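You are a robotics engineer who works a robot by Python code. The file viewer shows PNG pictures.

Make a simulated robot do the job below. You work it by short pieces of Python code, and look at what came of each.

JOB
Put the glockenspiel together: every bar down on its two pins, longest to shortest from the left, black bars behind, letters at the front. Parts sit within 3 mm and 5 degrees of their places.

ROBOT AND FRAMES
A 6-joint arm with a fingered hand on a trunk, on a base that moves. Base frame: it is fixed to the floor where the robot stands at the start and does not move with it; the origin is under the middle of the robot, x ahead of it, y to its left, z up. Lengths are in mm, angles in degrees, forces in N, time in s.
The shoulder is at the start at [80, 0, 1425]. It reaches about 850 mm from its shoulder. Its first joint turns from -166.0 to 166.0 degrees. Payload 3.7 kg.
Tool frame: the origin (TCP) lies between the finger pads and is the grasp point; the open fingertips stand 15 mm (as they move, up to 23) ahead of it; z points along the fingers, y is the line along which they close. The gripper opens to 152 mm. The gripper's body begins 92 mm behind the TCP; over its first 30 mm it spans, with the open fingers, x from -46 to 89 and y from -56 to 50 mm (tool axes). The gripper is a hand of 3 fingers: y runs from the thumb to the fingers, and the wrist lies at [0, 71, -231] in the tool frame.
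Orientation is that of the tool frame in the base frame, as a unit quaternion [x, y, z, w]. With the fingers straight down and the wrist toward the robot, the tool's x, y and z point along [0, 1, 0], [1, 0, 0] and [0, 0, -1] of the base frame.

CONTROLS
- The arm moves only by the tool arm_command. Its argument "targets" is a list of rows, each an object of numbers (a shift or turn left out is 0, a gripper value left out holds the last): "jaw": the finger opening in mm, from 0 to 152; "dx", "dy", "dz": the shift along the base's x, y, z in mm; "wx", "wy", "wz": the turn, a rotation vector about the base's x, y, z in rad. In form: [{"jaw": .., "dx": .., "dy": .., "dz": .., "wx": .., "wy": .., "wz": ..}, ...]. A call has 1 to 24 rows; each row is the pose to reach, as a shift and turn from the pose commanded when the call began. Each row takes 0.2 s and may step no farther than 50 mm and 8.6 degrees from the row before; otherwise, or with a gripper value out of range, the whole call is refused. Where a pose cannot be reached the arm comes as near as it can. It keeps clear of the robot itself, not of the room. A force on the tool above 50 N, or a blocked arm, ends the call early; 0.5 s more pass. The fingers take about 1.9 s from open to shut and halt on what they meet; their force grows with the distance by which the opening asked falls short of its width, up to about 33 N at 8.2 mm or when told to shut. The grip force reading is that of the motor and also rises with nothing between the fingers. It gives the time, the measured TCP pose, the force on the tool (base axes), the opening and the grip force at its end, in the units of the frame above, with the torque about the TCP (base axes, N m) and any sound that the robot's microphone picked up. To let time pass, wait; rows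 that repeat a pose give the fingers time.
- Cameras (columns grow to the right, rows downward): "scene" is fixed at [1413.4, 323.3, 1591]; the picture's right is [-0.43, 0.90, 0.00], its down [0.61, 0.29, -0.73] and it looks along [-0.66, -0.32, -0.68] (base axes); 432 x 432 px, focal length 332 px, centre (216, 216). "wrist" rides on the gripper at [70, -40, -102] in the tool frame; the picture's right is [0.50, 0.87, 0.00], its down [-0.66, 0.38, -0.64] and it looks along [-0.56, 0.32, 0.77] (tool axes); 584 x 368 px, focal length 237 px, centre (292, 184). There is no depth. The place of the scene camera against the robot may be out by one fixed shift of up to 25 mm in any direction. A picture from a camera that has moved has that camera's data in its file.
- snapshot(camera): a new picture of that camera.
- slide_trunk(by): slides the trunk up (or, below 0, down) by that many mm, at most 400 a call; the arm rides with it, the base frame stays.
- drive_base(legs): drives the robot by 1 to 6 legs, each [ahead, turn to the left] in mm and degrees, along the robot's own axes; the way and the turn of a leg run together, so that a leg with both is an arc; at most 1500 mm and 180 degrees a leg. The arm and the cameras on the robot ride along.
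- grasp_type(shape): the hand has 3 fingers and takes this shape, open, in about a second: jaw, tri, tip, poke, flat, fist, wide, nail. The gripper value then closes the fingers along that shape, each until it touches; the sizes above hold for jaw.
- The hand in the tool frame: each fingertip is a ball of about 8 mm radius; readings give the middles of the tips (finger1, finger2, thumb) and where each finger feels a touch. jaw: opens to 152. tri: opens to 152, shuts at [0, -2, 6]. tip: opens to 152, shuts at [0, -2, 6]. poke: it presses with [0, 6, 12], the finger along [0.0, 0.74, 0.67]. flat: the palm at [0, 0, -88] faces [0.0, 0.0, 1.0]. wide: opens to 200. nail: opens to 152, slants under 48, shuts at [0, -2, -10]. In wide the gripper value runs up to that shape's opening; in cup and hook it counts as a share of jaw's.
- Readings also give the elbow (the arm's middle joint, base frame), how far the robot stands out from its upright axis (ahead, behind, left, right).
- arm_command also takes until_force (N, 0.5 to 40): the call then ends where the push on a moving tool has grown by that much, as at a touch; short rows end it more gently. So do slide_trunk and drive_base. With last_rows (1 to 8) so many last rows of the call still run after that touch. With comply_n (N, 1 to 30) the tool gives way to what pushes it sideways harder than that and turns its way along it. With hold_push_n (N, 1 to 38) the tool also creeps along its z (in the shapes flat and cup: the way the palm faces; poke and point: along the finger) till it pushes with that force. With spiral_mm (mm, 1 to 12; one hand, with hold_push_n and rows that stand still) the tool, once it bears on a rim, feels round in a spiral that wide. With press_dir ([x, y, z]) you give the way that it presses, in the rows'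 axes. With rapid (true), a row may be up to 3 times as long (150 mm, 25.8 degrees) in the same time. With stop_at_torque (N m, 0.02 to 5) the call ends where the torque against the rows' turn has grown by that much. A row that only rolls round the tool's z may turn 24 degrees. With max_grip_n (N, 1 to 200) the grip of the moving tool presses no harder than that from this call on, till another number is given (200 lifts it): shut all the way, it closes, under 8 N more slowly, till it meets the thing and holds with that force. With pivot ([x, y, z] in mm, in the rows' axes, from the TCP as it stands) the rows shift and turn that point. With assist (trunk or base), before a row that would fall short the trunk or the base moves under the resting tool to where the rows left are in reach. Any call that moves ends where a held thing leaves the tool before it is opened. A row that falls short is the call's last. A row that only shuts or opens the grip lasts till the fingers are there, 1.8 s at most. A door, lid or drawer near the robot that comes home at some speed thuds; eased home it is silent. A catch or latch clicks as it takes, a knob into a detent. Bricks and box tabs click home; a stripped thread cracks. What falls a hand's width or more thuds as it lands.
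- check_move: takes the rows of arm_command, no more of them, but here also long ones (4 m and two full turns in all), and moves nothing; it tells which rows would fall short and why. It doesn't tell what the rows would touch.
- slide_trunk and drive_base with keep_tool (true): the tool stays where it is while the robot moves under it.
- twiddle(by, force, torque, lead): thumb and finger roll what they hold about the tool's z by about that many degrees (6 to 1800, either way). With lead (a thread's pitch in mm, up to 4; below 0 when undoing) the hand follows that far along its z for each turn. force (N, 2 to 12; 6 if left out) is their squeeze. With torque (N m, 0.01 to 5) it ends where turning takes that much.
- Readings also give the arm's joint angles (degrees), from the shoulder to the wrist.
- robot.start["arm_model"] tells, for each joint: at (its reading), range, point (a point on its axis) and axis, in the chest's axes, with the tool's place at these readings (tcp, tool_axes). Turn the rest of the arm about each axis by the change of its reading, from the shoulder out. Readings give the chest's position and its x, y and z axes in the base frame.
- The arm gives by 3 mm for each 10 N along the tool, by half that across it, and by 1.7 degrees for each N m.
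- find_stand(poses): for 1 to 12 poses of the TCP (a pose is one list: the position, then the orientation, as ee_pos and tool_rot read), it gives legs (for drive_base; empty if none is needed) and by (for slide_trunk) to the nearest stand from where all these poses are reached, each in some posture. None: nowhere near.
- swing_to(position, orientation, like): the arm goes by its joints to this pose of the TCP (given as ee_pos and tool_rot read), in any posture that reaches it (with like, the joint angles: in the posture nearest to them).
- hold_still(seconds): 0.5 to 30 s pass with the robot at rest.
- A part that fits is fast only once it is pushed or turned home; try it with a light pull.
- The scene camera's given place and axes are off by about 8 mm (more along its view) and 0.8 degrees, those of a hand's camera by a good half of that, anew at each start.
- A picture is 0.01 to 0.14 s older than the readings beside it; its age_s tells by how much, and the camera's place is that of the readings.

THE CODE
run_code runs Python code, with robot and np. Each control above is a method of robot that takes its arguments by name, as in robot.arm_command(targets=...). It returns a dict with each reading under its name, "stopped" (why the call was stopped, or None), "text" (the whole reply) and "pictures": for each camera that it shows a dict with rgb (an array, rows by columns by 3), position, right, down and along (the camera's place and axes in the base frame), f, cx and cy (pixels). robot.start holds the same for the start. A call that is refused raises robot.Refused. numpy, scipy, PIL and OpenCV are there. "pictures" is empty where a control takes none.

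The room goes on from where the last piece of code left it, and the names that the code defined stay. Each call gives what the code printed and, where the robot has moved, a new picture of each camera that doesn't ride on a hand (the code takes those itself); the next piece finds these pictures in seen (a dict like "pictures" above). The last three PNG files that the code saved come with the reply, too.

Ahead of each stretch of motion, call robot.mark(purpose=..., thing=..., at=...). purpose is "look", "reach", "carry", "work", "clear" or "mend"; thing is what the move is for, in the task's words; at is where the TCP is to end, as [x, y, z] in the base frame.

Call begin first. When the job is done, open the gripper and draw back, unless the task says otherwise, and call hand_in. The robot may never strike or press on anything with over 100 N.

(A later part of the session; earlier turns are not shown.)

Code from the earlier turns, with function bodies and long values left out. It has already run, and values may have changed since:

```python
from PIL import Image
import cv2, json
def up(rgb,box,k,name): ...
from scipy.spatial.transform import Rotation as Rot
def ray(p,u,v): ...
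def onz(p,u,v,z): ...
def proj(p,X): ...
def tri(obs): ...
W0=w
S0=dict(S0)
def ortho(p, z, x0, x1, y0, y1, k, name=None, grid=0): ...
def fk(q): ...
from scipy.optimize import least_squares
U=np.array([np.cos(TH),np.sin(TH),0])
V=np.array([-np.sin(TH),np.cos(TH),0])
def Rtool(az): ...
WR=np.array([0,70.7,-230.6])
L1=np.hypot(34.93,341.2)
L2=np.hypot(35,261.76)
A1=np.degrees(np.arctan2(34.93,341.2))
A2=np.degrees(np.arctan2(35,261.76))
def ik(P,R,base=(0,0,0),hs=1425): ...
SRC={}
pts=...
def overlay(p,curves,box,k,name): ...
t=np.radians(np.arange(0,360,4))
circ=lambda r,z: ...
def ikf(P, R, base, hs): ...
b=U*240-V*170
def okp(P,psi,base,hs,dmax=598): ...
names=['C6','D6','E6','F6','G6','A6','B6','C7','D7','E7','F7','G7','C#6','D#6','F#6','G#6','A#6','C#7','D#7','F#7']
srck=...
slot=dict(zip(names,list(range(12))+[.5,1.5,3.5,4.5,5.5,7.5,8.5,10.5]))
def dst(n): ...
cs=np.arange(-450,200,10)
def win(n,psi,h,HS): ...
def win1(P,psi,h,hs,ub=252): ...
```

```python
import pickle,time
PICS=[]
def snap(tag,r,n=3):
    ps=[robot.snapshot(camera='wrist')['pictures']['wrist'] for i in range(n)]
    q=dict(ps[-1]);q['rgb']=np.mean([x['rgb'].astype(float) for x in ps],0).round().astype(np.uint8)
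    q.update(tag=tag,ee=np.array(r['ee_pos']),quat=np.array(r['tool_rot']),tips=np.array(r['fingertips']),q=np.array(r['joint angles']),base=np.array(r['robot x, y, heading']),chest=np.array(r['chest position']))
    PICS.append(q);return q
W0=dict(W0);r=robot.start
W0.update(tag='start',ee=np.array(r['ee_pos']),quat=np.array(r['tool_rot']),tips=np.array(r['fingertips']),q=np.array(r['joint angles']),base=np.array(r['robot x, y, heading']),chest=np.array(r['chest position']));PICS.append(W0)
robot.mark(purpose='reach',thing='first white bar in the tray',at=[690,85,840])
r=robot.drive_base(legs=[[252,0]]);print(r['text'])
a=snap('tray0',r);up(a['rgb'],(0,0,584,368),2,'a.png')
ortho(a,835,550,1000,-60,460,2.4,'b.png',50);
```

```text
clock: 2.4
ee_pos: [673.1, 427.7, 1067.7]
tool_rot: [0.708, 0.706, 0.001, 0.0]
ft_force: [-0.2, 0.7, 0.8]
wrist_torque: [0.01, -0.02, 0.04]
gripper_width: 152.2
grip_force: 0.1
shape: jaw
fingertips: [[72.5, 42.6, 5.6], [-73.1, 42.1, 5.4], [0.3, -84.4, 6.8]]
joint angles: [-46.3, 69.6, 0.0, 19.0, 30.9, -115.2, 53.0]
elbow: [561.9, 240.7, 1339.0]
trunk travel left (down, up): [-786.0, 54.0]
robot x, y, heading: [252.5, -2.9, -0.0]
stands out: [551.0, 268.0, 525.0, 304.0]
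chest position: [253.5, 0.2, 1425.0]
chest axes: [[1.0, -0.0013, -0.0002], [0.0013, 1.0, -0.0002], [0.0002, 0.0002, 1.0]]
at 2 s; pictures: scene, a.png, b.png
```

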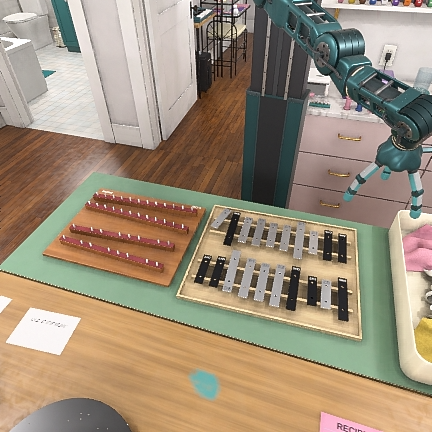

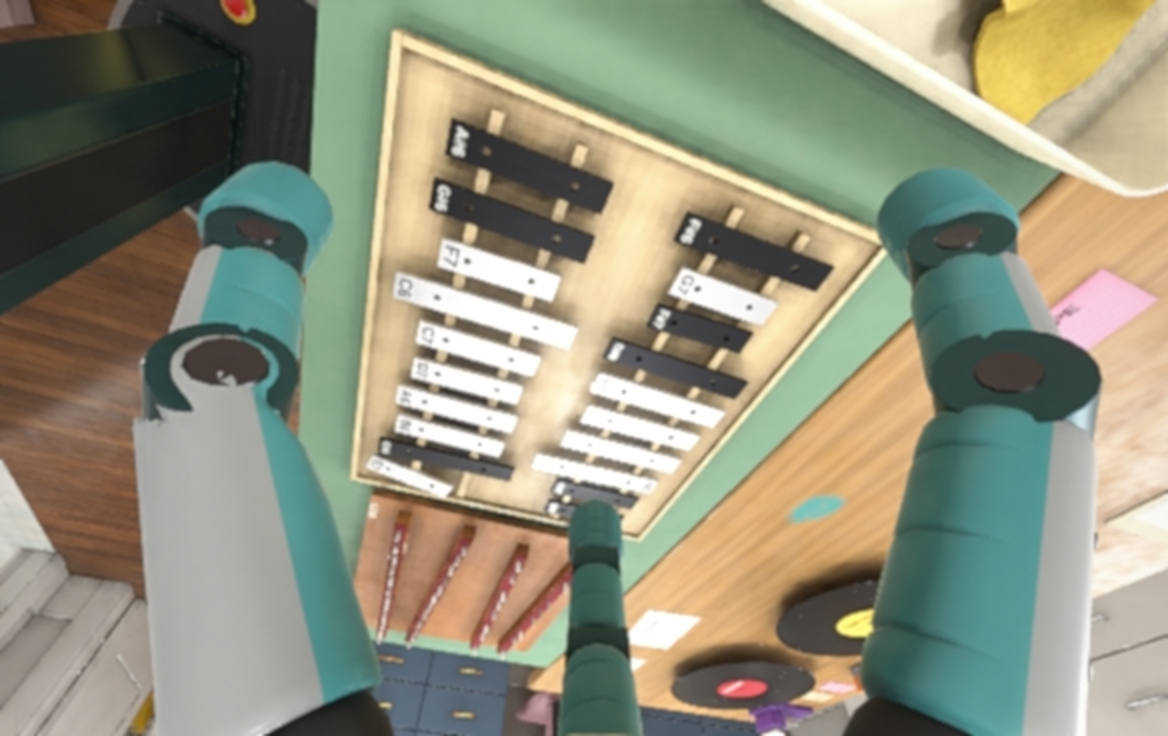

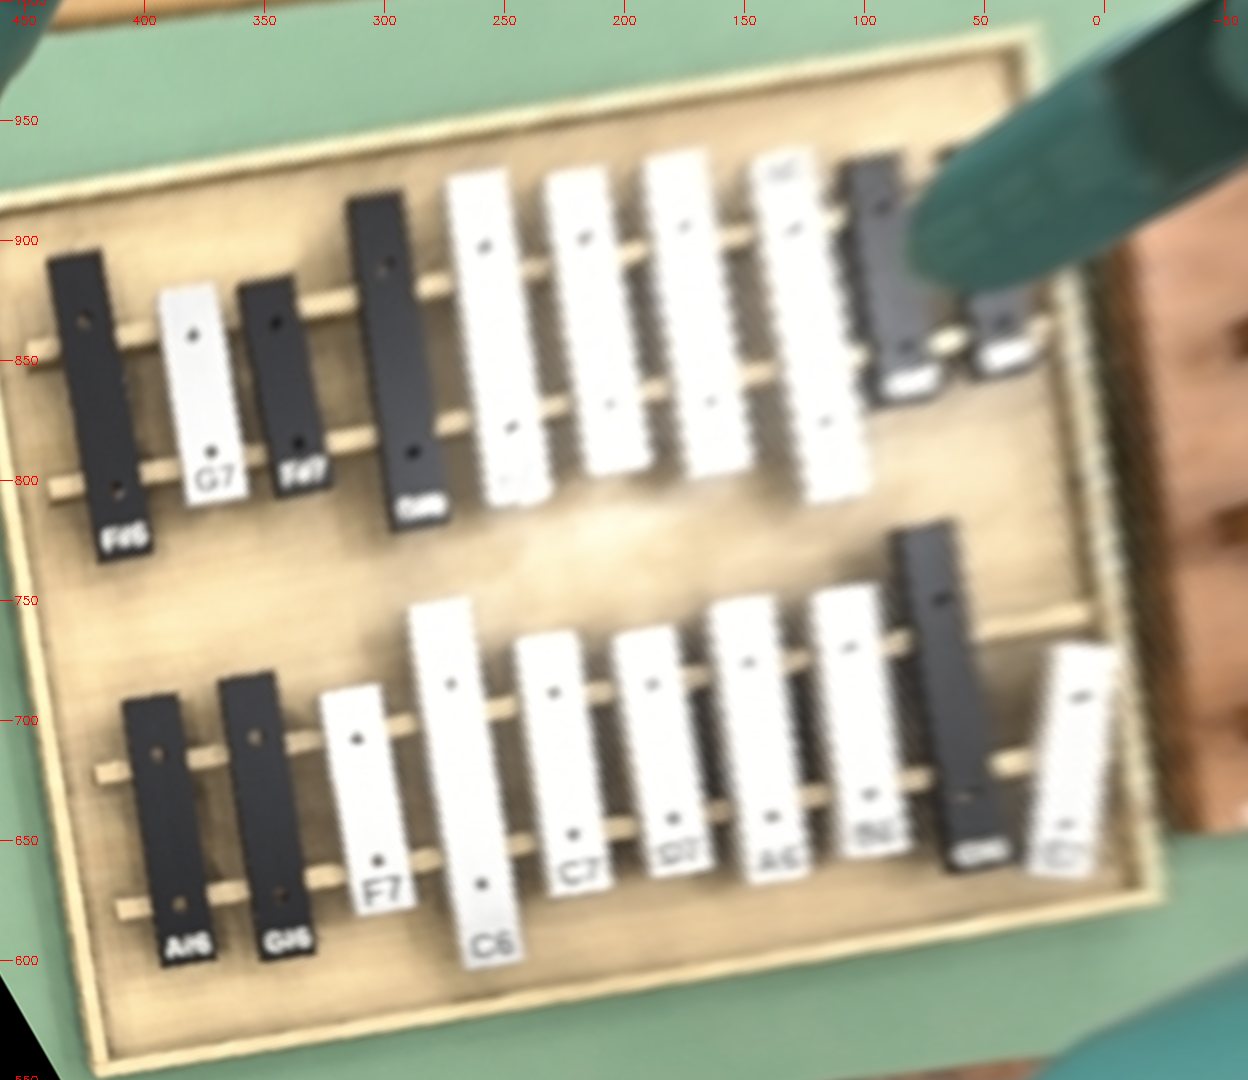

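```python
r=robot.drive_base(legs=[[0,-36]]);print(r['stopped'],r['ee_pos'],r['robot x, y, heading'])
a=snap('sweep1',r);up(a['rgb'],(0,0,584,368),2,'a.png')
r=robot.drive_base(legs=[[0,-81.7-r['robot x, y, heading'][2]]]);print(r['text'])
b=snap('sweep2',r);up(b['rgb'],(0,0,584,368),2,'b.png')
ortho(a,835,600,1030,-500,250,1.8,'c.png',50);
```

```text
None [845.7, 99.5, 1067.8] [252.3, -3.2, -36.3]
clock: 11.2
ee_pos: [781.6, -284.2, 1067.8]
tool_rot: [0.99, 0.14, -0.001, -0.001]
ft_force: [0.1, -0.6, -0.1]
wrist_torque: [0.01, 0.01, -0.01]
gripper_width: 152.2
grip_force: 0.0
shape: jaw
fingertips: [[72.5, 42.6, 5.6], [-73.1, 42.1, 5.4], [0.3, -84.4, 6.8]]
joint angles: [-46.3, 70.4, 0.0, 17.1, 30.7, -114.3, 52.4]
elbow: [571.2, -230.8, 1345.2]
trunk travel left (down, up): [-786.0, 54.0]
robot x, y, heading: [256.4, 0.5, -74.1]
stands out: [552.0, 268.0, 525.0, 304.0]
chest position: [253.7, 0.4, 1425.6]
chest axes: [[0.277, -0.9609, 0.0], [0.9609, 0.277, -0.0002], [0.0002, 0.0, 1.0]]
stops so far: 1
stopped in leg 1: the robot was blocked (the scanner: something stands in the base's way); the commanded pose is now the measured one
at 11 s; pictures: scene, a.png, b.png, c.png
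```

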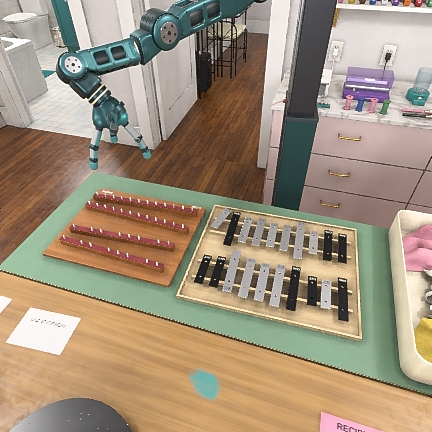

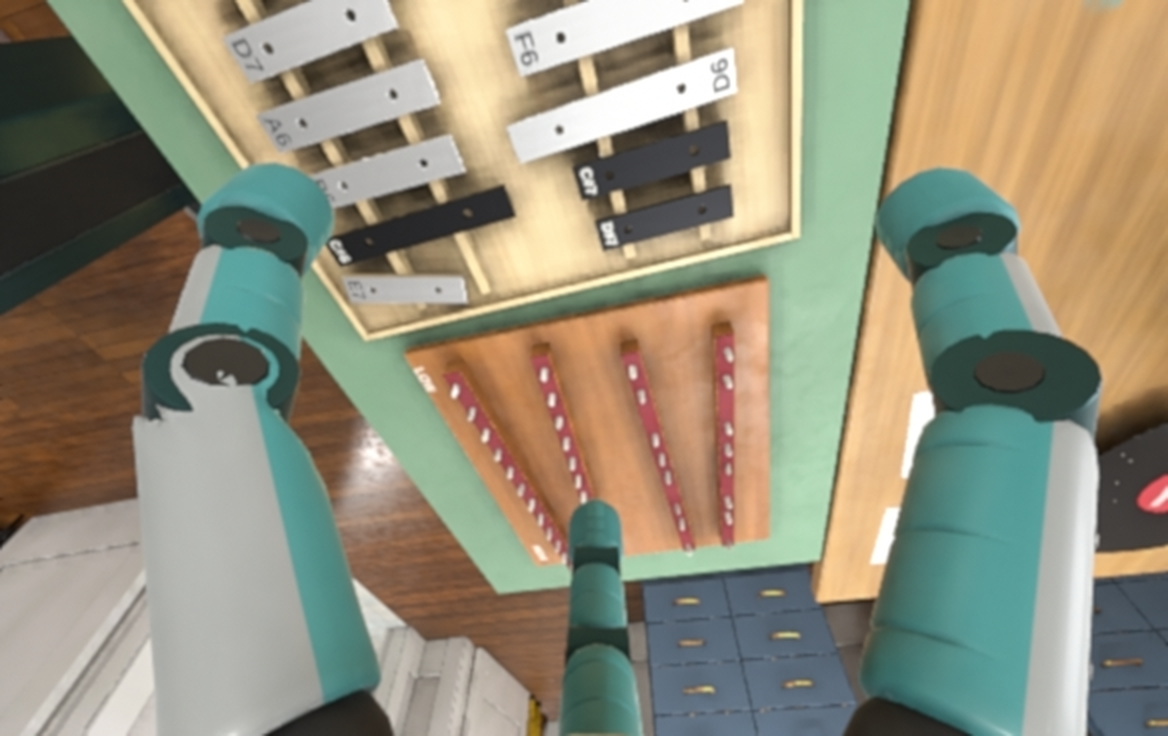

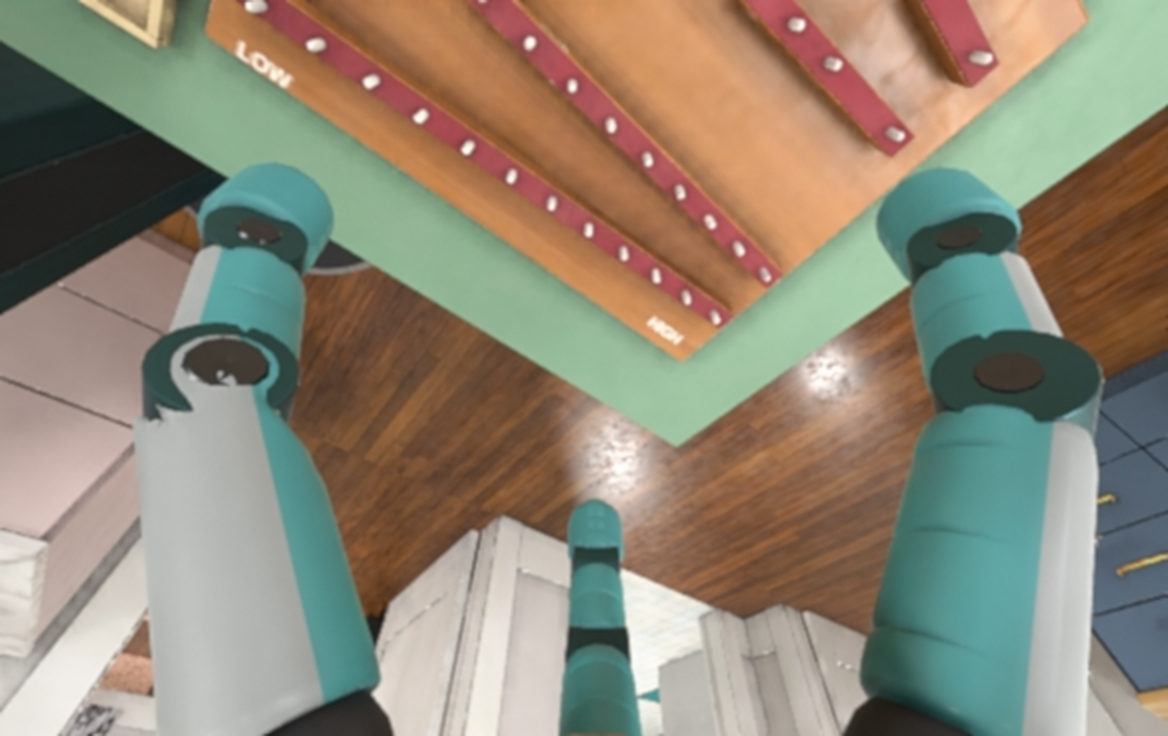

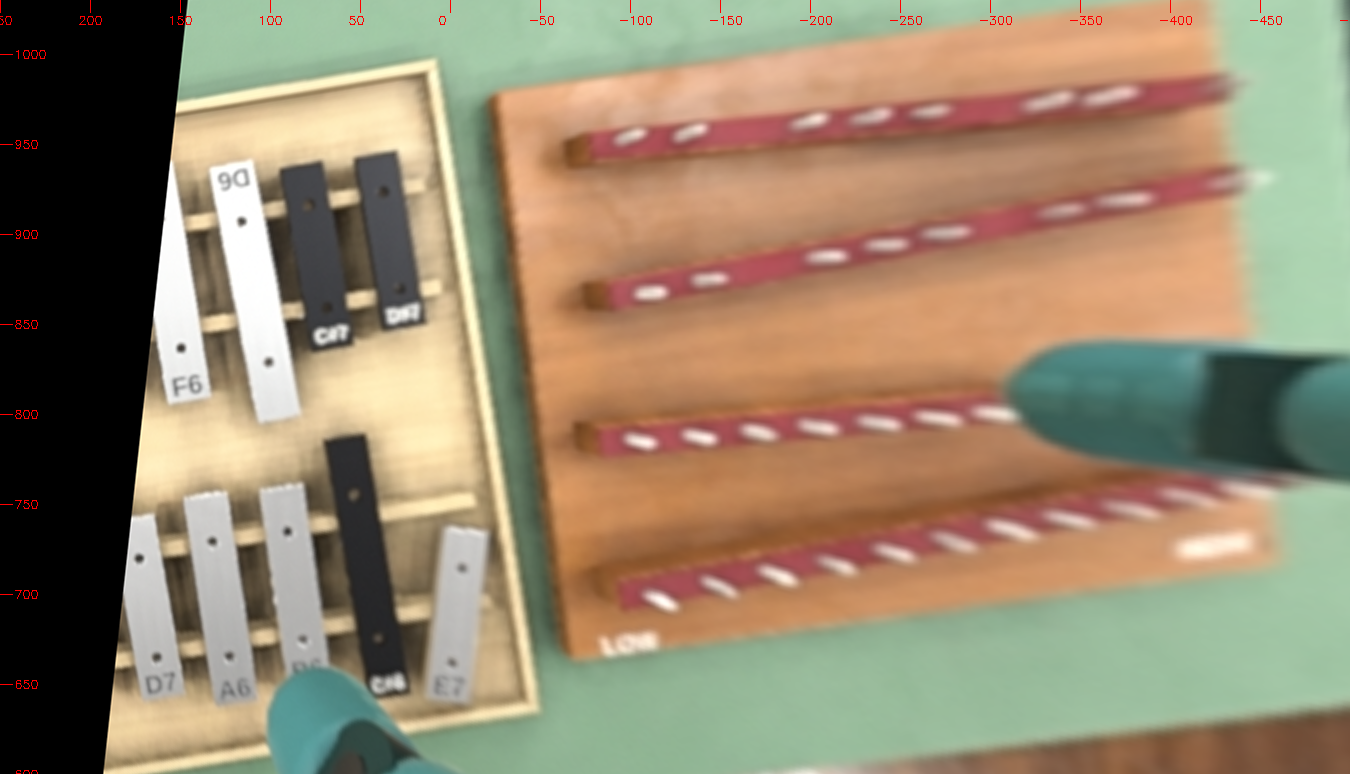

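```python
srck=dict(zip(['A#6','G#6','F7','C6','C7','D7','A6','B6','C#6','E7','F#6','G7','F#7','D#6','E6','G6','F6','D6','C#7','D#7'],['n%d'%i for i in range(10)]+['f%d'%i for i in range(10)]))
def okp(P,psi,base,hs,dmax=598):
    for dz in (0,30):
        q,d,e=ikf(P+[0,0,dz],Rtool(9+psi),base,hs)
        if q is None or d>dmax or q[5]<-112 or abs(q[6])>168 or q[3]>141: return None
        eu=e@U
        if (e[2]<930 and eu>=537) or (eu<537 and np.hypot(537-eu,max(e[2]-815,0))<105): return None
    return np.sign(q[6])
def win(n,psi,h1,h2,HS,ub=272):
    out=[]
    for c in cs:
        b=U*ub+V*c
        s1={okp(SRC[srck[n]]-U*10,psi,(b[0],b[1],9+h),hs) for hs in HS for h in h1}-{None}
        s2={okp(dst(n)-U*10,psi+(180 if n=='D6' else 0),(b[0],b[1],9+h),hs) for hs in HS for h in h2}-{None}
        if (s1&s2) or (n=='D6' and s1 and s2): out.append(c)
    return (int(min(out)),int(max(out)),len(out)) if out else None
for HS in ([1130,1180,1230,1280,1330,1380,1430],[1250],[1300]):
  print(HS)
  for n in names: print(n,{psi:win(n,psi,[0],[0],HS) for psi in (-150,-90,90,150)})
```

```text
[1130, 1180, 1230, 1280, 1330, 1380, 1430]
C6 {-150: (20, 190, 18), -90: (-410, 40, 34), 90: (-110, 190, 20), 150: (-340, -80, 27)}
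D6 {-150: (-30, 180, 19), -90: (-350, 120, 48), 90: (-170, 0, 6), 150: None}
E6 {-150: (-100, 190, 30), -90: (-240, -30, 10), 90: (-10, 190, 21), 150: (-220, -140, 9)}
F6 {-150: (-180, 170, 36), -90: (-320, -60, 15), 90: (-90, 190, 29), 150: (-310, -180, 14)}
G6 {-150: (-140, 130, 28), -90: (-280, -90, 7), 90: (-50, 190, 25), 150: (-270, -210, 7)}
A6 {-150: (-110, 100, 22), -90: (-450, -120, 22), 90: (-230, 170, 32), 150: (-450, -240, 22)}
B6 {-150: (-150, 70, 23), -90: (-450, -150, 19), 90: (-280, 140, 34), 150: (-450, -270, 19)}
C7 {-150: (-30, 40, 8), -90: (-450, -190, 15), 90: (-150, 100, 16), 150: (-380, -300, 9)}
D7 {-150: (-70, 10, 9), -90: (-450, -220, 12), 90: (-190, 70, 17), 150: (-420, -340, 9)}
E7 {-150: (-230, -30, 21), -90: (-450, -250, 9), 90: (-190, 40, 24), 150: (-450, -370, 9)}
F7 {-150: None, -90: (-300, -280, 3), 90: (-70, -60, 2), 150: None}
G7 {-150: None, -90: None, 90: None, 150: None}
C#6 {-150: (-200, 100, 31), -90: (-450, -100, 36), 90: (-310, 120, 44), 150: (-450, -30, 43)}
D#6 {-150: (-50, 70, 13), -90: (-200, -130, 8), 90: (30, 90, 7), 150: (-190, -60, 14)}
F#6 {-150: None, -90: None, 90: None, 150: None}
G#6 {-150: None, -90: (-320, -230, 10), 90: (-30, -10, 3), 150: (-260, -160, 11)}
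A#6 {-150: None, -90: (-280, -260, 3), 90: None, 150: (-210, -190, 3)}
C#7 {-150: (-270, -120, 16), -90: (-410, -320, 10), 90: (-180, -100, 9), 150: (-390, -250, 15)}
D#7 {-150: (-310, -150, 17), -90: (-440, -350, 10), 90: (-210, -140, 8), 150: (-430, -290, 15)}
F#7 {-150: None, -90: None, 90: None, 150: None}
[1250]
C6 {-150: (60, 190, 14), -90: None, 90: None, 150: (-310, -130, 19)}
D6 {-150: (170, 170, 1), -90: (-40, -30, 2), 90: None, 150: None}
E6 {-150: (-60, 170, 24), -90: None, 90: (-40, 190, 18), 150: None}
F6 {-150: (-150, 140, 30), -90: None, 90: (-30, 190, 23), 150: (-270, -220, 6)}
G6 {-150: (-110, 110, 23), -90: None, 90: (-80, 170, 26), 150: None}
A6 {-150: (-70, 80, 16), -90: None, 90: None, 150: (-440, -290, 16)}
B6 {-150: (-110, 40, 16), -90: None, 90: None, 150: (-450, -320, 14)}
C7 {-150: (10, 10, 1), -90: None, 90: None, 150: (-350, -350, 1)}
D7 {-150: (-30, -20, 2), -90: None, 90: None, 150: (-400, -380, 3)}
E7 {-150: (-190, -50, 15), -90: None, 90: None, 150: None}
F7 {-150: None, -90: None, 90: None, 150: None}
G7 {-150: None, -90: None, 90: None, 150: None}
C#6 {-150: (-160, 70, 24), -90: (-450, -260, 20), 90: None, 150: (-450, -70, 39)}
D#6 {-150: (-20, 40, 7), -90: None, 90: (0, 0, 1), 150: (-140, -100, 5)}
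F#6 {-150: None, -90: None, 90: None, 150: None}
G#6 {-150: None, -90: None, 90: None, 150: (-230, -190, 5)}
A#6 {-150: None, -90: None, 90: None, 150: None}
C#7 {-150: (-230, -160, 8), -90: None, 90: (-200, -170, 4), 150: (-350, -290, 7)}
D#7 {-150: (-280, -190, 10), -90: None, 90: (-240, -190, 6), 150: (-390, -320, 8)}
F#7 {-150: None, -90: None, 90: None, 150: None}
[1300]
C6 {-150: (40, 190, 16), -90: (-350, -350, 1), 90: None, 150: (-290, -110, 19)}
D6 {-150: (130, 150, 3), -90: (-110, 100, 22), 90: None, 150: None}
E6 {-150: (-80, 150, 24), -90: None, 90: (20, 190, 18), 150: None}
F6 {-150: (-160, 120, 29), -90: None, 90: (-70, 180, 26), 150: (-240, -200, 5)}
G6 {-150: (-120, 90, 22), -90: None, 90: (-20, 150, 18), 150: None}
A6 {-150: (-90, 60, 16), -90: None, 90: None, 150: (-410, -270, 15)}
B6 {-150: (-130, 20, 16), -90: None, 90: None, 150: (-450, -300, 16)}
C7 {-150: None, -90: None, 90: None, 150: (-330, -330, 1)}
D7 {-150: (-40, -40, 1), -90: None, 90: None, 150: (-370, -360, 2)}
E7 {-150: (-210, -70, 15), -90: None, 90: None, 150: (-450, -400, 6)}
F7 {-150: None, -90: None, 90: None, 150: None}
G7 {-150: None, -90: None, 90: None, 150: None}
C#6 {-150: (-170, 40, 22), -90: (-450, -180, 28), 90: None, 150: (-450, -50, 41)}
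D#6 {-150: (-30, 10, 5), -90: None, 90: None, 150: (-110, -90, 3)}
F#6 {-150: None, -90: None, 90: None, 150: None}
G#6 {-150: None, -90: (-270, -250, 3), 90: None, 150: (-200, -180, 3)}
A#6 {-150: None, -90: None, 90: None, 150: None}
C#7 {-150: (-250, -190, 7), -90: None, 90: None, 150: (-320, -280, 5)}
D#7 {-150: (-290, -220, 8), -90: None, 90: None, 150: (-350, -310, 5)}
F#7 {-150: None, -90: None, 90: None, 150: None}
at 11 s; pictures: none, as the robot has not moved
```

```python
HH=list(range(-75,80,15));HS=[1130,1160,1190,1220,1250,1280,1320]
for c,ub in [(-39,251),(-15,248),(10,245)]:
    b=U*ub+V*c;res=[]
    F={}
    for n in names:
        if n=='D6':continue
        F[n]=({(h,hs) for h in HH for hs in HS if okp(SRC[srck[n]]-U*10,-150,(b[0],b[1],9+h),hs)==1},{(h,hs) for h in HH for hs in HS if okp(dst(n)-U*10,-150,(b[0],b[1],9+h),hs)==1})
    for h in HH:
        for hs in HS:
            L=[n for n in F if (h,hs) in F[n][0] and (h,hs) in F[n][1]];res.append((len(L),h,hs,L))
    res.sort(key=lambda x:-x[0]);print('c',c)
    for x in res[:4]:print('  ',x)
    for n in F:
        if n not in res[0][3]:
            f=lambda S:(sorted({a for a,_ in S}),sorted({a for _,a in S}))
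            print('     ',n,'src',f(F[n][0]),'dst',f(F[n][1]))
```

```text
c -39
   (7, -45, 1280, ['E6', 'F6', 'G6', 'A6', 'B6', 'E7', 'C#6'])
   (7, -30, 1250, ['E6', 'F6', 'G6', 'A6', 'B6', 'E7', 'C#6'])
   (7, 0, 1250, ['E6', 'F6', 'G6', 'A6', 'B6', 'D7', 'C#6'])
   (7, 0, 1280, ['E6', 'F6', 'G6', 'A6', 'B6', 'C#6', 'D#6'])
      C6 src ([60, 75], [1220, 1250, 1280, 1320]) dst ([-75, -60, -45, -30, -15, 0, 15, 30, 45, 60, 75], [1190, 1220, 1250, 1280, 1320])
      C7 src ([15, 30, 45, 60, 75], [1190, 1220, 1250, 1280, 1320]) dst ([-75, -60, -45, -30, -15, 0, 15, 30], [1130, 1160, 1190, 1220, 1250, 1280, 1320])
      D7 src ([-15, 0, 15, 30, 45, 60, 75], [1190, 1220, 1250, 1280, 1320]) dst ([-75, -60, -45, -30, -15, 0, 15], [1130, 1160, 1190, 1220, 1250, 1280, 1320])
      F7 src ([], []) dst ([-75, -60, -45, -30], [1130, 1160, 1190])
      G7 src ([60, 75], [1190, 1220, 1250, 1280]) dst ([], [])
      D#6 src ([0, 15, 30, 45, 60, 75], [1130, 1160, 1190, 1220, 1250, 1280, 1320]) dst ([-75, -60, -45, -30, -15, 0, 15, 30], [1130, 1160, 1190, 1220, 1250, 1280, 1320])
      F#6 src ([], []) dst ([-75, -60, -45, -30, -15, 0, 15], [1130, 1160, 1190, 1220, 1250])
      G#6 src ([], []) dst ([-45, -30, -15], [1130, 1160, 1190])
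      A#6 src ([], []) dst ([], [])
      C#7 src ([-75, -60, -45, -30, -15, 0, 15, 30, 45, 60, 75], [1130, 1160, 1190, 1220, 1250, 1280, 1320]) dst ([], [])
      D#7 src ([-75, -60, -45, -30, -15, 0, 15, 30, 45, 60, 75], [1130, 1160, 1190, 1220, 1250, 1280, 1320]) dst ([], [])
      F#7 src ([30, 45, 60, 75], [1130, 1160, 1190, 1220, 1250, 1280, 1320]) dst ([], [])
c -15
   (8, -15, 1250, ['E6', 'F6', 'G6', 'A6', 'B6', 'D7', 'C#6', 'D#6'])
   (7, -60, 1220, ['E6', 'F6', 'G6', 'A6', 'B6', 'E7', 'C#6'])
   (7, -45, 1220, ['E6', 'F6', 'G6', 'A6', 'B6', 'E7', 'C#6'])
   (7, -15, 1280, ['E6', 'F6', 'G6', 'A6', 'B6', 'C#6', 'D#6'])
      C6 src ([30, 45, 60, 75], [1190, 1220, 1250, 1280, 1320]) dst ([-75, -60, -45, -30, -15, 0, 15, 30, 45, 60, 75], [1160, 1190, 1220, 1250, 1280, 1320])
      C7 src ([0, 15, 30, 45, 60, 75], [1190, 1220, 1250, 1280, 1320]) dst ([-75, -60, -45, -30, -15, 0, 15], [1130, 1160, 1190, 1220, 1250, 1280, 1320])
      E7 src ([-75, -60, -45, -30, -15, 0, 15, 30, 45, 60, 75], [1220, 1250, 1280, 1320]) dst ([-75, -60, -45, -30], [1130, 1160, 1190, 1220])
      F7 src ([60, 75], [1280, 1320]) dst ([], [])
      G7 src ([45, 60, 75], [1130, 1160, 1190, 1220, 1250, 1280, 1320]) dst ([], [])
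      F#6 src ([75], [1220]) dst ([-60, -45, -30, -15], [1130, 1160, 1190])
      G#6 src ([], []) dst ([], [])
      A#6 src ([], []) dst ([], [])
      C#7 src ([-75, -60, -45, -30, -15, 0, 15, 30, 45, 60, 75], [1130, 1160, 1190, 1220, 1250, 1280, 1320]) dst ([], [])
      D#7 src ([-75, -60, -45, -30, -15, 0, 15, 30, 45, 60, 75], [1130, 1160, 1190, 1220, 1250, 1280, 1320]) dst ([], [])
      F#7 src ([15, 30, 45, 60, 75], [1130, 1160, 1190, 1220, 1250, 1280, 1320]) dst ([], [])
c 10
   (8, -30, 1220, ['E6', 'F6', 'G6', 'A6', 'B6', 'D7', 'C#6', 'D#6'])
   (7, -60, 1220, ['E6', 'F6', 'G6', 'A6', 'B6', 'C#6', 'D#6'])
   (7, -45, 1250, ['E6', 'F6', 'G6', 'A6', 'B6', 'C#6', 'D#6'])
   (7, -30, 1250, ['E6', 'F6', 'G6', 'A6', 'B6', 'C#6', 'D#6'])
      C6 src ([15, 30, 45, 60, 75], [1190, 1220, 1250, 1280, 1320]) dst ([-75, -60, -45, -30, -15, 0, 15, 30, 45, 60, 75], [1130, 1160, 1190, 1220, 1250, 1280, 1320])
      C7 src ([-15, 0, 15, 30, 45, 60, 75], [1190, 1220, 1250, 1280, 1320]) dst ([-75, -60, -45, -30, -15, 0], [1130, 1160, 1190, 1220, 1250, 1280])
      E7 src ([-75, -60, -45, -30, -15, 0, 15, 30, 45, 60, 75], [1220, 1250, 1280, 1320]) dst ([], [])
      F7 src ([45, 60, 75], [1220, 1250, 1280, 1320]) dst ([], [])
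      G7 src ([15, 30, 45, 60, 75], [1130, 1160, 1190, 1220, 1250, 1280, 1320]) dst ([], [])
      F#6 src ([45, 60, 75], [1130, 1160, 1190, 1220, 1250, 1280, 1320]) dst ([], [])
      G#6 src ([], []) dst ([], [])
      A#6 src ([], []) dst ([], [])
      C#7 src ([-75, -60, -45, -30, -15, 0, 15, 30, 45, 60, 75], [1130, 1160, 1190, 1220, 1250, 1280, 1320]) dst ([], [])
      D#7 src ([-75, -60, -45, -30, -15, 0, 15, 30, 45, 60], [1130, 1160, 1190, 1220, 1250, 1280, 1320]) dst ([], [])
      F#7 src ([0, 15, 30, 45, 60, 75], [1130, 1160, 1190, 1220, 1250, 1280, 1320]) dst ([], [])
at 11 s; pictures: none, as the robot has not moved
```

```python
LAST=r
def curR(r): return Rot.from_quat(r['tool_rot']).as_matrix()
def azof(r):
    y=curR(r)[:,1];return np.degrees(np.arctan2(y[1],y[0]))
def mkrows(way,rv=(0,0,0),jaw=None,jaw0=None,step=42,astep=7.5,nmin=1,ease=True,rspan=(0,1),jspan=(0,1)):
    """way: dense or coarse polyline of shifts from the start (start left out)"""
    P=np.vstack([[0,0,0],np.array(way,float).reshape(-1,3)]);s=np.r_[0,np.cumsum(np.linalg.norm(np.diff(P,axis=0),axis=1))];L=s[-1];rv=np.array(rv,float)
    for n in range(nmin,60):
        t=np.arange(1,n+1)/n
        if ease and n>2:
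            wgt=np.minimum(np.minimum(np.arange(n)+1.,n-np.arange(n))/2.2,1);wgt[-1]*=.6;t=np.cumsum(wgt)/wgt.sum()
        X=np.stack([np.interp(t*L,s,P[:,i]) for i in range(3)],1) if L>1e-6 else np.zeros((n,3))
        a=np.clip((t-rspan[0])/(rspan[1]-rspan[0]),0,1)
        if np.diff(np.r_[0,t]).max()*L<=step and np.diff(np.r_[0,a]).max()*np.degrees(np.linalg.norm(rv))<=astep: break
    rows=[]
    for i in range(n):
        d=dict(dx=X[i,0],dy=X[i,1],dz=X[i,2],wx=rv[0]*a[i],wy=rv[1]*a[i],wz=rv[2]*a[i])
        if jaw is not None: d['jaw']=jaw if jaw0 is None else jaw0+(jaw-jaw0)*np.clip((t[i]-jspan[0])/(jspan[1]-jspan[0]),0,1)
        rows.append({k:float(v) for k,v in d.items()})
    return rows
def brief(r): print('t',r['clock'],'ee',r['ee_pos'],'az',round(azof(r),2),'F',r['ft_force'],'w',r['gripper_width'],'g',r['grip_force'],'q',r['joint angles'],'stop',r['stopped'])
def arm(rows,**k):
    global LAST
    LAST=robot.arm_command(targets=rows,**k);brief(LAST);return LAST
tgt=np.array([700,70,1105.])
rows=mkrows([tgt-np.array(r['ee_pos'])],(0,0,np.radians(-141-azof(r))),jaw=80)
print(len(rows),robot.check_move(targets=rows)['text'])
for q in PICS:
    R=Rot.from_quat(q['quat']).as_matrix();print((R.T@(q['position']-q['ee'])).round(2),(R.T@q['along']).round(4),(R.T@q['right']).round(4))
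```

```text
11 would fall short: row 1, 2, 3, 4, 5, 6, 7, 8, 9, 10, 11 (row 1: joint 5 at its end (1 is at the shoulder); short by 15.0 mm and 3.0 degrees; another posture of the arm reaches the last pose; with assist the robot looks for a place from which the rows are in reach)
fingertips at the last pose, as now bent (base frame): [[713.0, -13.0, 1099.0], [621.0, 101.0, 1099.0], [765.0, 123.0, 1099.0]]
[  68.55  -38.95 -102.86] [-0.5587  0.3208  0.7648] [0.5005 0.8657 0.0024]
[  70.23  -40.25 -102.06] [-0.5581  0.322   0.7648] [0.5008 0.8656 0.0011]
[  67.98  -40.55 -101.8 ] [-0.5572  0.3222  0.7653] [ 5.003e-01  8.658e-01 -1.000e-04]
[  70.4   -39.92 -101.83] [-0.5576  0.3224  0.7649] [ 0.4989  0.8666 -0.0016]
at 11 s; pictures: scene
```

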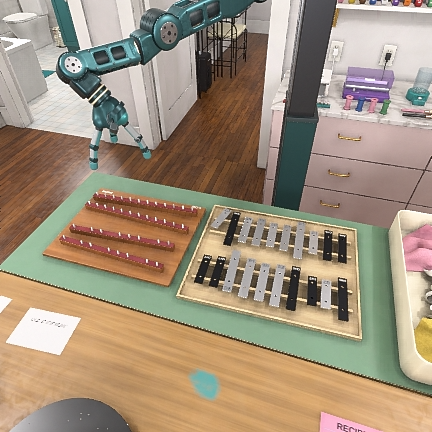

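```python
def basenow(r):
    A=np.array(r['chest axes']);c=r['chest position']
    return (c[0],c[1],np.degrees(np.arctan2(A[1][0],A[0][0]))),c[2]
print(basenow(r))
def simrows(r,rows):
    B,hs=basenow(r);out=[]
    for x in rows:
        P=np.array(r['ee_pos'])+[x['dx'],x['dy'],x['dz']];R=Rot.from_rotvec([x['wx'],x['wy'],x['wz']]).as_matrix()@curR(r)
        q,d,e=ikf(P,R,B,hs);out.append((round(d),None if q is None else q.round(0).astype(int).tolist()))
    return out
tgt=np.array([705,60,1090.]);D=tgt-np.array(r['ee_pos'])
s=np.linspace(0,1,40)[1:]
way=np.stack([D[0]*s**2.2+0*s,D[1]*s,D[2]*s**2-25*np.sin(np.pi*s)],1)
rows=mkrows(way,(0,0,np.radians(-141-azof(r))),jaw=80,rspan=(0,.55),astep=8.2)
print(simrows(r,rows));print(robot.check_move(targets=rows)['text'])
```

```text
((253.7, 0.4, np.float64(73.91924077969463)), 1425.6)
[(682, None), (665, None), (644, None), (622, None), (599, [108, 62, 0, 32, 40, -104, 80]), (575, [107, 53, 0, 51, 42, -105, 94]), (551, [105, 47, 0, 63, 42, -104, 106]), (527, [103, 42, 0, 73, 40, -102, 116]), (503, [101, 38, 0, 82, 37, -100, 126]), (486, [98, 36, 0, 88, 36, -100, 131]), (471, [96, 34, 0, 92, 35, -102, 134]), (456, [94, 32, 0, 97, 35, -103, 137]), (441, [92, 31, 0, 101, 34, -104, 140]), (426, [89, 29, 0, 105, 33, -106, 143]), (411, [87, 28, 0, 109, 32, -107, 147]), (397, [84, 28, 0, 113, 31, -109, 149]), (394, [83, 27, 0, 114, 31, -109, 150])]
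would fall short: row 1, 2, 3, 4, 5, 6, 7, 8, 9, 10, 11, 12, 13, 14, 15, 16, 17 (row 1: joint 5 at its end (1 is at the shoulder); short by 7.0 mm and 2.0 degrees; another posture of the arm reaches the last pose; with assist the robot looks for a place from which the rows are in reach)
fingertips at the last pose, as now bent (base frame): [[718.0, -23.0, 1084.0], [626.0, 91.0, 1084.0], [770.0, 113.0, 1084.0]]
at 11 s; pictures: scene
```

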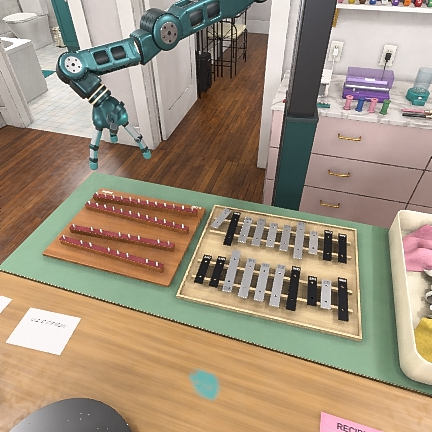

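```python
def basenow(r):
    A=np.array(r['chest axes']);c=r['chest position']
    return (c[0],c[1],np.degrees(np.arctan2(A[0][1],A[0][0]))),c[2]
for x in simrows(r,rows):print(x)
```

```text
(600, [-47, 64, 0, 31, 34, -119, 61])
(585, [-48, 57, 0, 45, 39, -119, 73])
(567, [-50, 52, 0, 56, 42, -117, 85])
(549, [-52, 47, 0, 65, 44, -114, 96])
(530, [-54, 43, 0, 72, 43, -110, 106])
(512, [-56, 39, 0, 79, 42, -107, 115])
(493, [-59, 36, 0, 86, 39, -103, 124])
(475, [-62, 33, 0, 91, 35, -100, 134])
(459, [-66, 31, 0, 96, 29, -97, 143])
(448, [-69, 30, 0, 99, 27, -97, 147])
(440, [-72, 29, 0, 102, 25, -97, 150])
(431, [-75, 28, 0, 104, 24, -98, 153])
(423, [-78, 28, 0, 106, 22, -99, 155])
(415, [-81, 28, 0, 108, 20, -100, 158])
(407, [-84, 28, 0, 110, 19, -101, 161])
(401, [-87, 28, 0, 112, 17, -102, 163])
(399, [-88, 28, 0, 112, 16, -103, 164])
at 11 s; pictures: none, as the robot has not moved
```

```python
robot.mark(purpose='reach',thing='bar B6',at=[700,86,840])
r=LAST=robot.swing_to(position=[705,60,1110],orientation=Rot.from_matrix(Rtool(-141)).as_quat().tolist(),like=[-88,28,0,112,16,-106,164]);print(r['text'])
a=snap('overB6',r);up(a['rgb'],(0,0,584,368),2,'a.png')
ortho(a,835,550,1000,-60,460,2.4,'b.png',50);
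```

```text
clock: 14.4
ee_pos: [704.2, 60.0, 1111.4]
tool_rot: [0.902, -0.432, 0.001, -0.002]
ft_force: [0.0, 0.5, 0.3]
wrist_torque: [0.01, 0.02, 0.03]
gripper_width: 152.2
grip_force: 0.0
shape: jaw
fingertips: [[72.5, 42.6, 5.6], [-73.1, 42.1, 5.4], [0.3, -84.4, 6.8]]
joint angles: [-87.8, 30.7, 0.0, 113.6, 16.4, -106.2, 165.2]
elbow: [469.4, -27.6, 1147.4]
trunk travel left (down, up): [-786.0, 54.0]
robot x, y, heading: [256.4, 0.5, -74.1]
stands out: [268.0, 268.0, 541.0, 304.0]
chest position: [252.8, -0.1, 1424.8]
chest axes: [[0.2769, -0.9609, 0.0001], [0.9609, 0.2769, 0.0], [0.0, 0.0001, 1.0]]
stops so far: 1
at 14 s; pictures: scene, a.png, b.png
```

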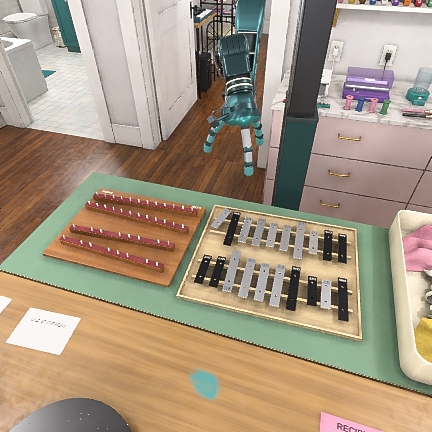

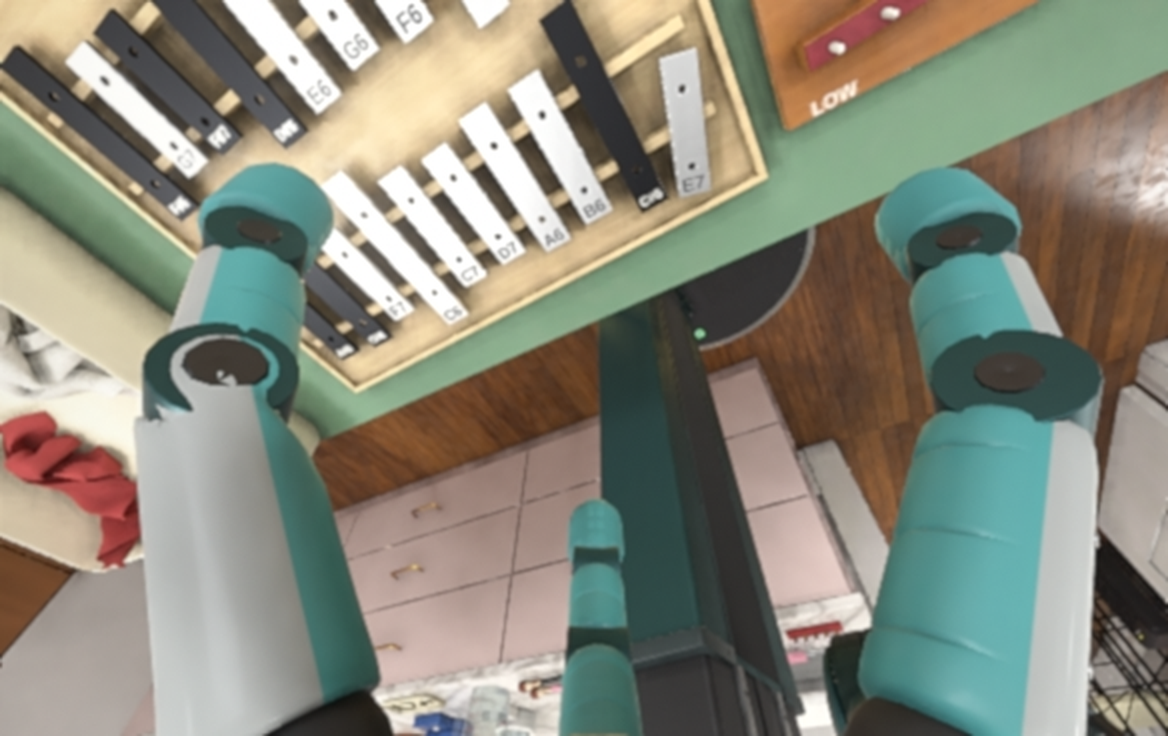

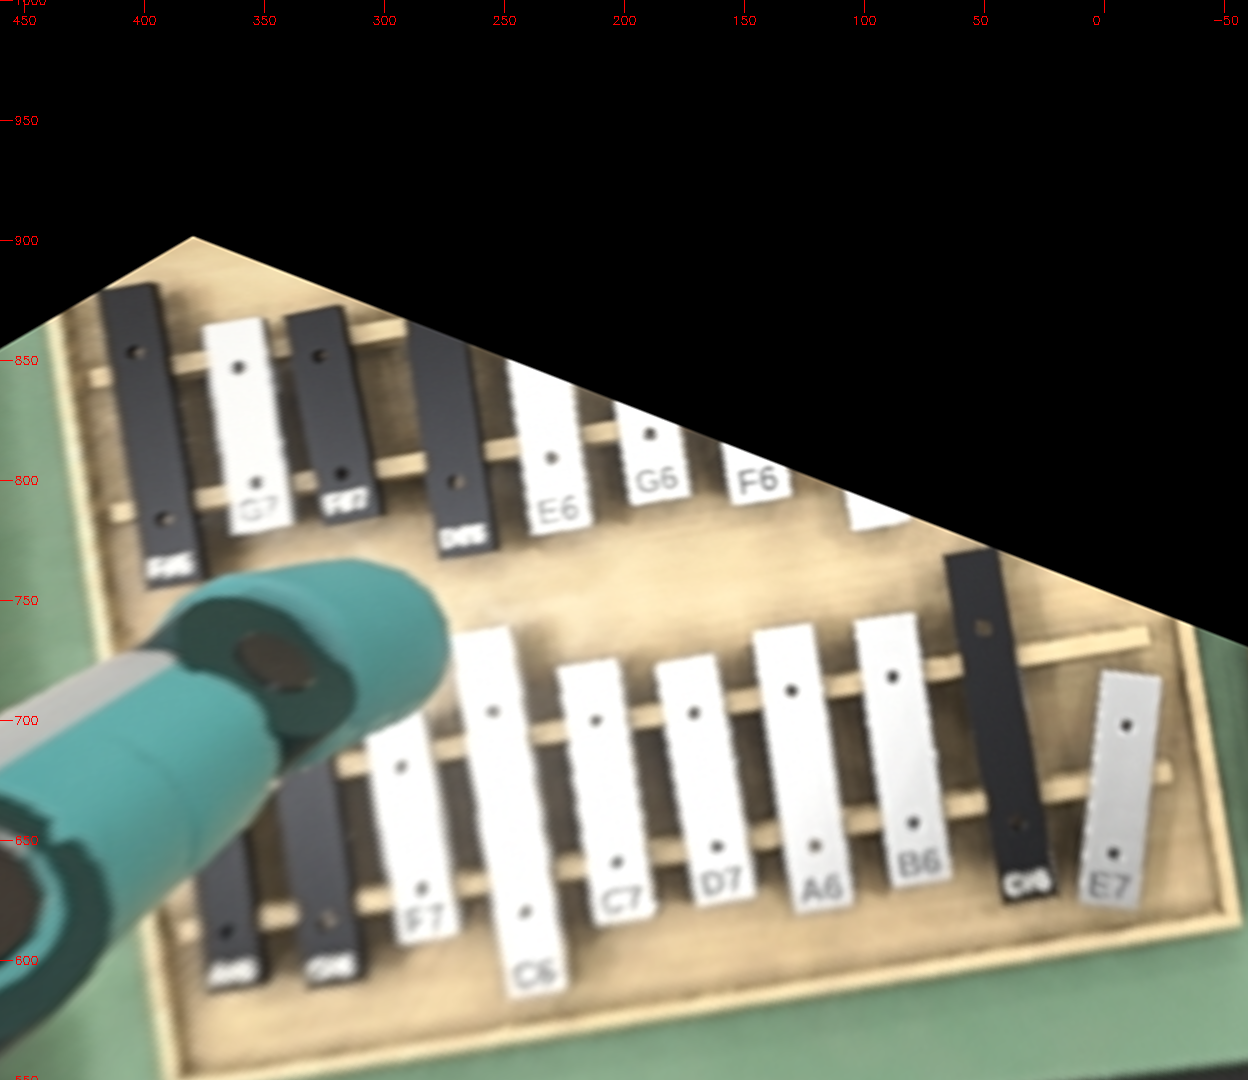

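```python
h0={'A#6':[(180,904),(157,753)],'G#6':[(281,895),(255,737)],'F7':[(378,860),(357,738)],'C6':[(482,884),(451,684)],'C7':[(573,834),(554,692)],'D7':[(673,818),(652,684)],'A6':[(772,817),(749,662)],'B6':[(870,794),(849,647)],'C#6':[(965,795),(940,598)],'E7':[(1066,824),(1081,696)],
'F#6':[(118,491),(86,320)],'G7':[(211,451),(193,335)],'F#7':[(299,442),(276,322)],'D#6':[(413,453),(386,267)],'E6':[(511,427),(486,246)],'G6':[(610,404),(586,237)],'F6':[(710,401),(684,226)],'D6':[(826,421),(794,229)],'C#7':[(905,347),(882,207)]}
h4={'A#6':[(226,931),None],'G#6':[(329,920),None],'F7':[(421,888),(401,766)],'C6':[(525,911),(493,711)],'C7':[(617,862),(596,720)],'D7':[(717,846),(694,712)],'A6':[(815,846),(791,690)],'B6':[(913,822),(892,677)],'C#6':[(1018,824),(983,628)],'E7':[(1113,853),(1126,725)],
'F#6':[(164,518),(135,352)],'G7':[(256,482),(238,367)],'F#7':[(342,472),(320,355)],'D#6':[(458,482),None],'E6':[(551,457),None],'G6':[(650,433),None]}
h2={'D7':[(157,657),(139,558)],'A6':[(229,656),(212,541)],'B6':[(303,639),(287,531)],'C#6':[(378,637),(353,494)],'E7':[(452,663),(462,568)],'F6':[(181,348),None],'D6':[(268,361),(241,221)],'C#7':[(328,307),(308,204)],'D#7':[(400,289),(384,190)]}
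def patch(p,C,half,k=8,az=0):
    g=(np.arange(int(2*half*k))+.5)/k-half;A,B=np.meshgrid(g,g,indexing='ij')
    P=np.asarray(C)+A[...,None]*[1,0,0]+B[...,None]*[0,1,0];uv=(proj(p,P)-.5).astype(np.float32)
    ok=(uv[...,0].min()>0)&(uv[...,1].min()>0)&(uv[...,0].max()<p['rgb'].shape[1]-1)&(uv[...,1].max()<p['rgb'].shape[0]-1)
    return cv2.remap(p['rgb'].astype(np.float32),uv[...,0],uv[...,1],cv2.INTER_CUBIC),A,B,ok
def blob(p,C,R=4.5):
    C=np.array(C,float)
    for it in range(4):
        im,A,B,ok=patch(p,C,R+2);rr=np.hypot(A,B)
        if not ok: return None
        ring=(rr>R)&(rr<R+1.5);bg=np.median(im[ring],0);d=np.linalg.norm(im-bg,axis=2)*(rr<R)
        wt=np.clip(d-.35*d.max(),0,.35*d.max());C[:2]+=[(wt*A).sum()/wt.sum(),(wt*B).sum()/wt.sum()]
    return proj(p,C),d.max(),np.std(im[ring],0).mean()
OBS=[]  # picture, point, u, v, sigma
for ip,H,(x1,y1,k) in [(1,h0,(1000,460,2.4)),(4,h4,(1000,460,2.4)),(2,h2,(1030,250,1.8))]:
    for n,L in H.items():
        for j,c in enumerate(L):
            if c is None: continue
            C=np.array([x1-c[1]/k,y1-c[0]/k,835]);b=blob(PICS[ip],C)
            if '#' in n or b is None: OBS.append((ip,(n,j),*proj(PICS[ip],C),.6))
            else: OBS.append((ip,(n,j),*b[0],.2))
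def campose(p,he,dp=np.zeros(6)):
    # he: mount error, in the tool frame ; dp: this picture's own pose error, base frame
    Rc=np.stack([p['right'],p['down'],p['along']],1);Rc=Rot.from_matrix(Rc).as_matrix()
    Rt=Rot.from_quat(p['quat']).as_matrix()
    pos=.5*(p['position']+p['ee']+Rt@np.array([69.6,-40.2,-102.]))
    R=Rot.from_rotvec(dp[3:]).as_matrix()@Rot.from_rotvec(Rt@he[3:6]).as_matrix()@Rc
    q=dict(p);q.update(position=pos+Rt@he[:3]+dp[:3],right=R[:,0],down=R[:,1],along=R[:,2],f=p['f']*(1+(he[6] if len(he)>6 else 0)));return q
def BA(OBS,PTS,he0=np.zeros(7),extra=None):
    ips=sorted({o[0] for o in OBS});keys=sorted({o[1] for o in OBS},key=str);ki={k:i for i,k in enumerate(keys)}
    by={i:(np.array([ki[o[1]] for o in OBS if o[0]==i]),np.array([o[2:4] for o in OBS if o[0]==i]),np.array([o[4] for o in OBS if o[0]==i])) for i in ips}
    X0=np.array([PTS[k] for k in keys])
    def un(x): return x[:7],x[7:7+6*len(ips)].reshape(-1,6),x[7+6*len(ips):].reshape(-1,3)
    def f(x):
        he,dp,X=un(x);res=[he/np.r_[[3]*3,[.008]*3,.003],(dp/np.r_[[.6]*3,[.0018]*3]).ravel(),((X-X0)/30).ravel()]
        if extra: res.append(extra(he,X,ki))
        for j,i in enumerate(ips):
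            idx,uv,sg=by[i];res.append(((proj(campose(PICS[i],he,dp[j]),X[idx])-uv)/sg[:,None]).ravel())
        return np.concatenate(res)
    s=least_squares(f,np.r_[he0,np.zeros(6*len(ips)),X0.ravel()],x_scale='jac',loss='soft_l1',f_scale=2)
    he,dp,X=un(s.x);sd=np.sqrt(np.diag(np.linalg.inv(s.jac.T@s.jac)))
    print('he',he[:3].round(2),np.degrees(he[3:6]).round(2),he[6].round(4),'sd',sd[:3].round(2),np.degrees(sd[3:6]).round(2),sd[6].round(4))
    for j,i in enumerate(ips):
        idx,uv,sg=by[i];e=proj(campose(PICS[i],he,dp[j]),X[idx])-uv
        print(i,PICS[i]['tag'],len(idx),'rms',np.sqrt((e**2).mean()).round(2),dp[j,:3].round(1),np.degrees(dp[j,3:]).round(2))
    return he,dict(zip(ips,dp)),dict(zip(keys,X))
PTS={}
for o in OBS: PTS.setdefault(o[1],onz(PICS[o[0]],o[2],o[3],826))
def flat(he,X,ki):
    z=np.array([X[i,2] for k,i in ki.items() if k[0] in names and k[0]!='E7']);return (z-z.mean())/.2
HE,DP,PTS=BA(OBS,PTS,extra=flat)
for n in names:
    if (n,1) in PTS:
        a,b=PTS[n,0],PTS[n,1];print(n,((a+b)/2).round(1),np.linalg.norm(a-b).round(1),np.degrees(np.arctan2(*(b-a)[[1,0]])).round(1),(b-a)[2].round(1))
```

```text
he [ 2.54 -5.28 -0.56] [ 0.66 -0.14 -0.09] -0.0016 sd [1.27 1.24 2.58] [0.11 0.12 0.22] 0.0026
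1 tray0 38 rms 0.13 [ 0.1  0.1 -0. ] [-0.01  0.02 -0.  ]
2 sweep1 17 rms 0.17 [-0.2 -0.   0.2] [0.01 0.04 0.03]
4 overB6 27 rms 0.17 [ 0.2 -0.  -0.2] [-0.03  0.01 -0.02]
C6 [665.6 259.5 824.6] 87.3 9.4 0.1
D6 [862.2 113.6 824.6] 82.3 11.0 0.1
E6 [856.7 247.8 824.6] 77.8 8.8 -0.1
F6 [867.  162.1 824.6] 75.4 9.4 -0.0
G6 [863.8 205.1 824.6] 71.3 9.5 0.0
A6 [684.9 132.6 824.6] 67.3 8.7 -0.1
B6 [693.   89.7 824.6] 63.3 8.4 0.0
C7 [674.5 217.5 824.6] 61.6 8.6 0.0
D7 [679.7 174.7 824.6] 58.4 10.0 0.0
E7 [676.1  -3.4 824.6] 55.1 -5.6 0.1
F7 [658.6 302.  824.5] 53.3 10.1 -0.0
G7 [832.3 374.5 824.6] 50.5 9.2 -0.0
C#6 [703.8  48.7 824.5] 84.9 10.1 0.0
D#6 [847.1 289.6 824.6] 79.9 9.4 0.0
F#6 [827.8 417.3 824.6] 73.6 10.7 -0.0
G#6 [651.8 344.8 824.5] 68.9 10.1 0.0
A#6 [646.3 387.8 824.6] 65.8 9.1 0.0
C#7 [883.1  77.8 824.6] 60.2 11.2 0.0
D#7 [892.4  35.5 824.6] 57.4 9.6 -0.0
F#7 [837.4 338.  824.6] 51.7 11.3 -0.0
at 14 s; pictures: none, as the robot has not moved
```

```python
r=LAST=robot.slide_trunk(by=-215);brief(r);print(r['elbow'],r['chest position'])
a=snap('nearB6',r);up(a['rgb'],(0,0,584,368),2,'a.png')
ac=campose(a,HE)
ortho(ac,824.6,590,800,-50,230,5,'b.png',20);
ortho(campose(PICS[2],HE,DP[2]),824.6,600,960,-60,200,3.5,'c.png',20);
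```

```text
t 17.5 ee [704.8, 60.8, 895.6] az -141.08 F [0.2, 0.1, -0.3] w 152.2 g 0.1 q [-87.8, 30.3, 0.0, 113.3, 16.5, -105.6, 164.9] stop None
[472.0, -28.0, 934.8] [253.6, -0.9, 1213.4]
at 17 s; pictures: scene, a.png, b.png, c.png
```

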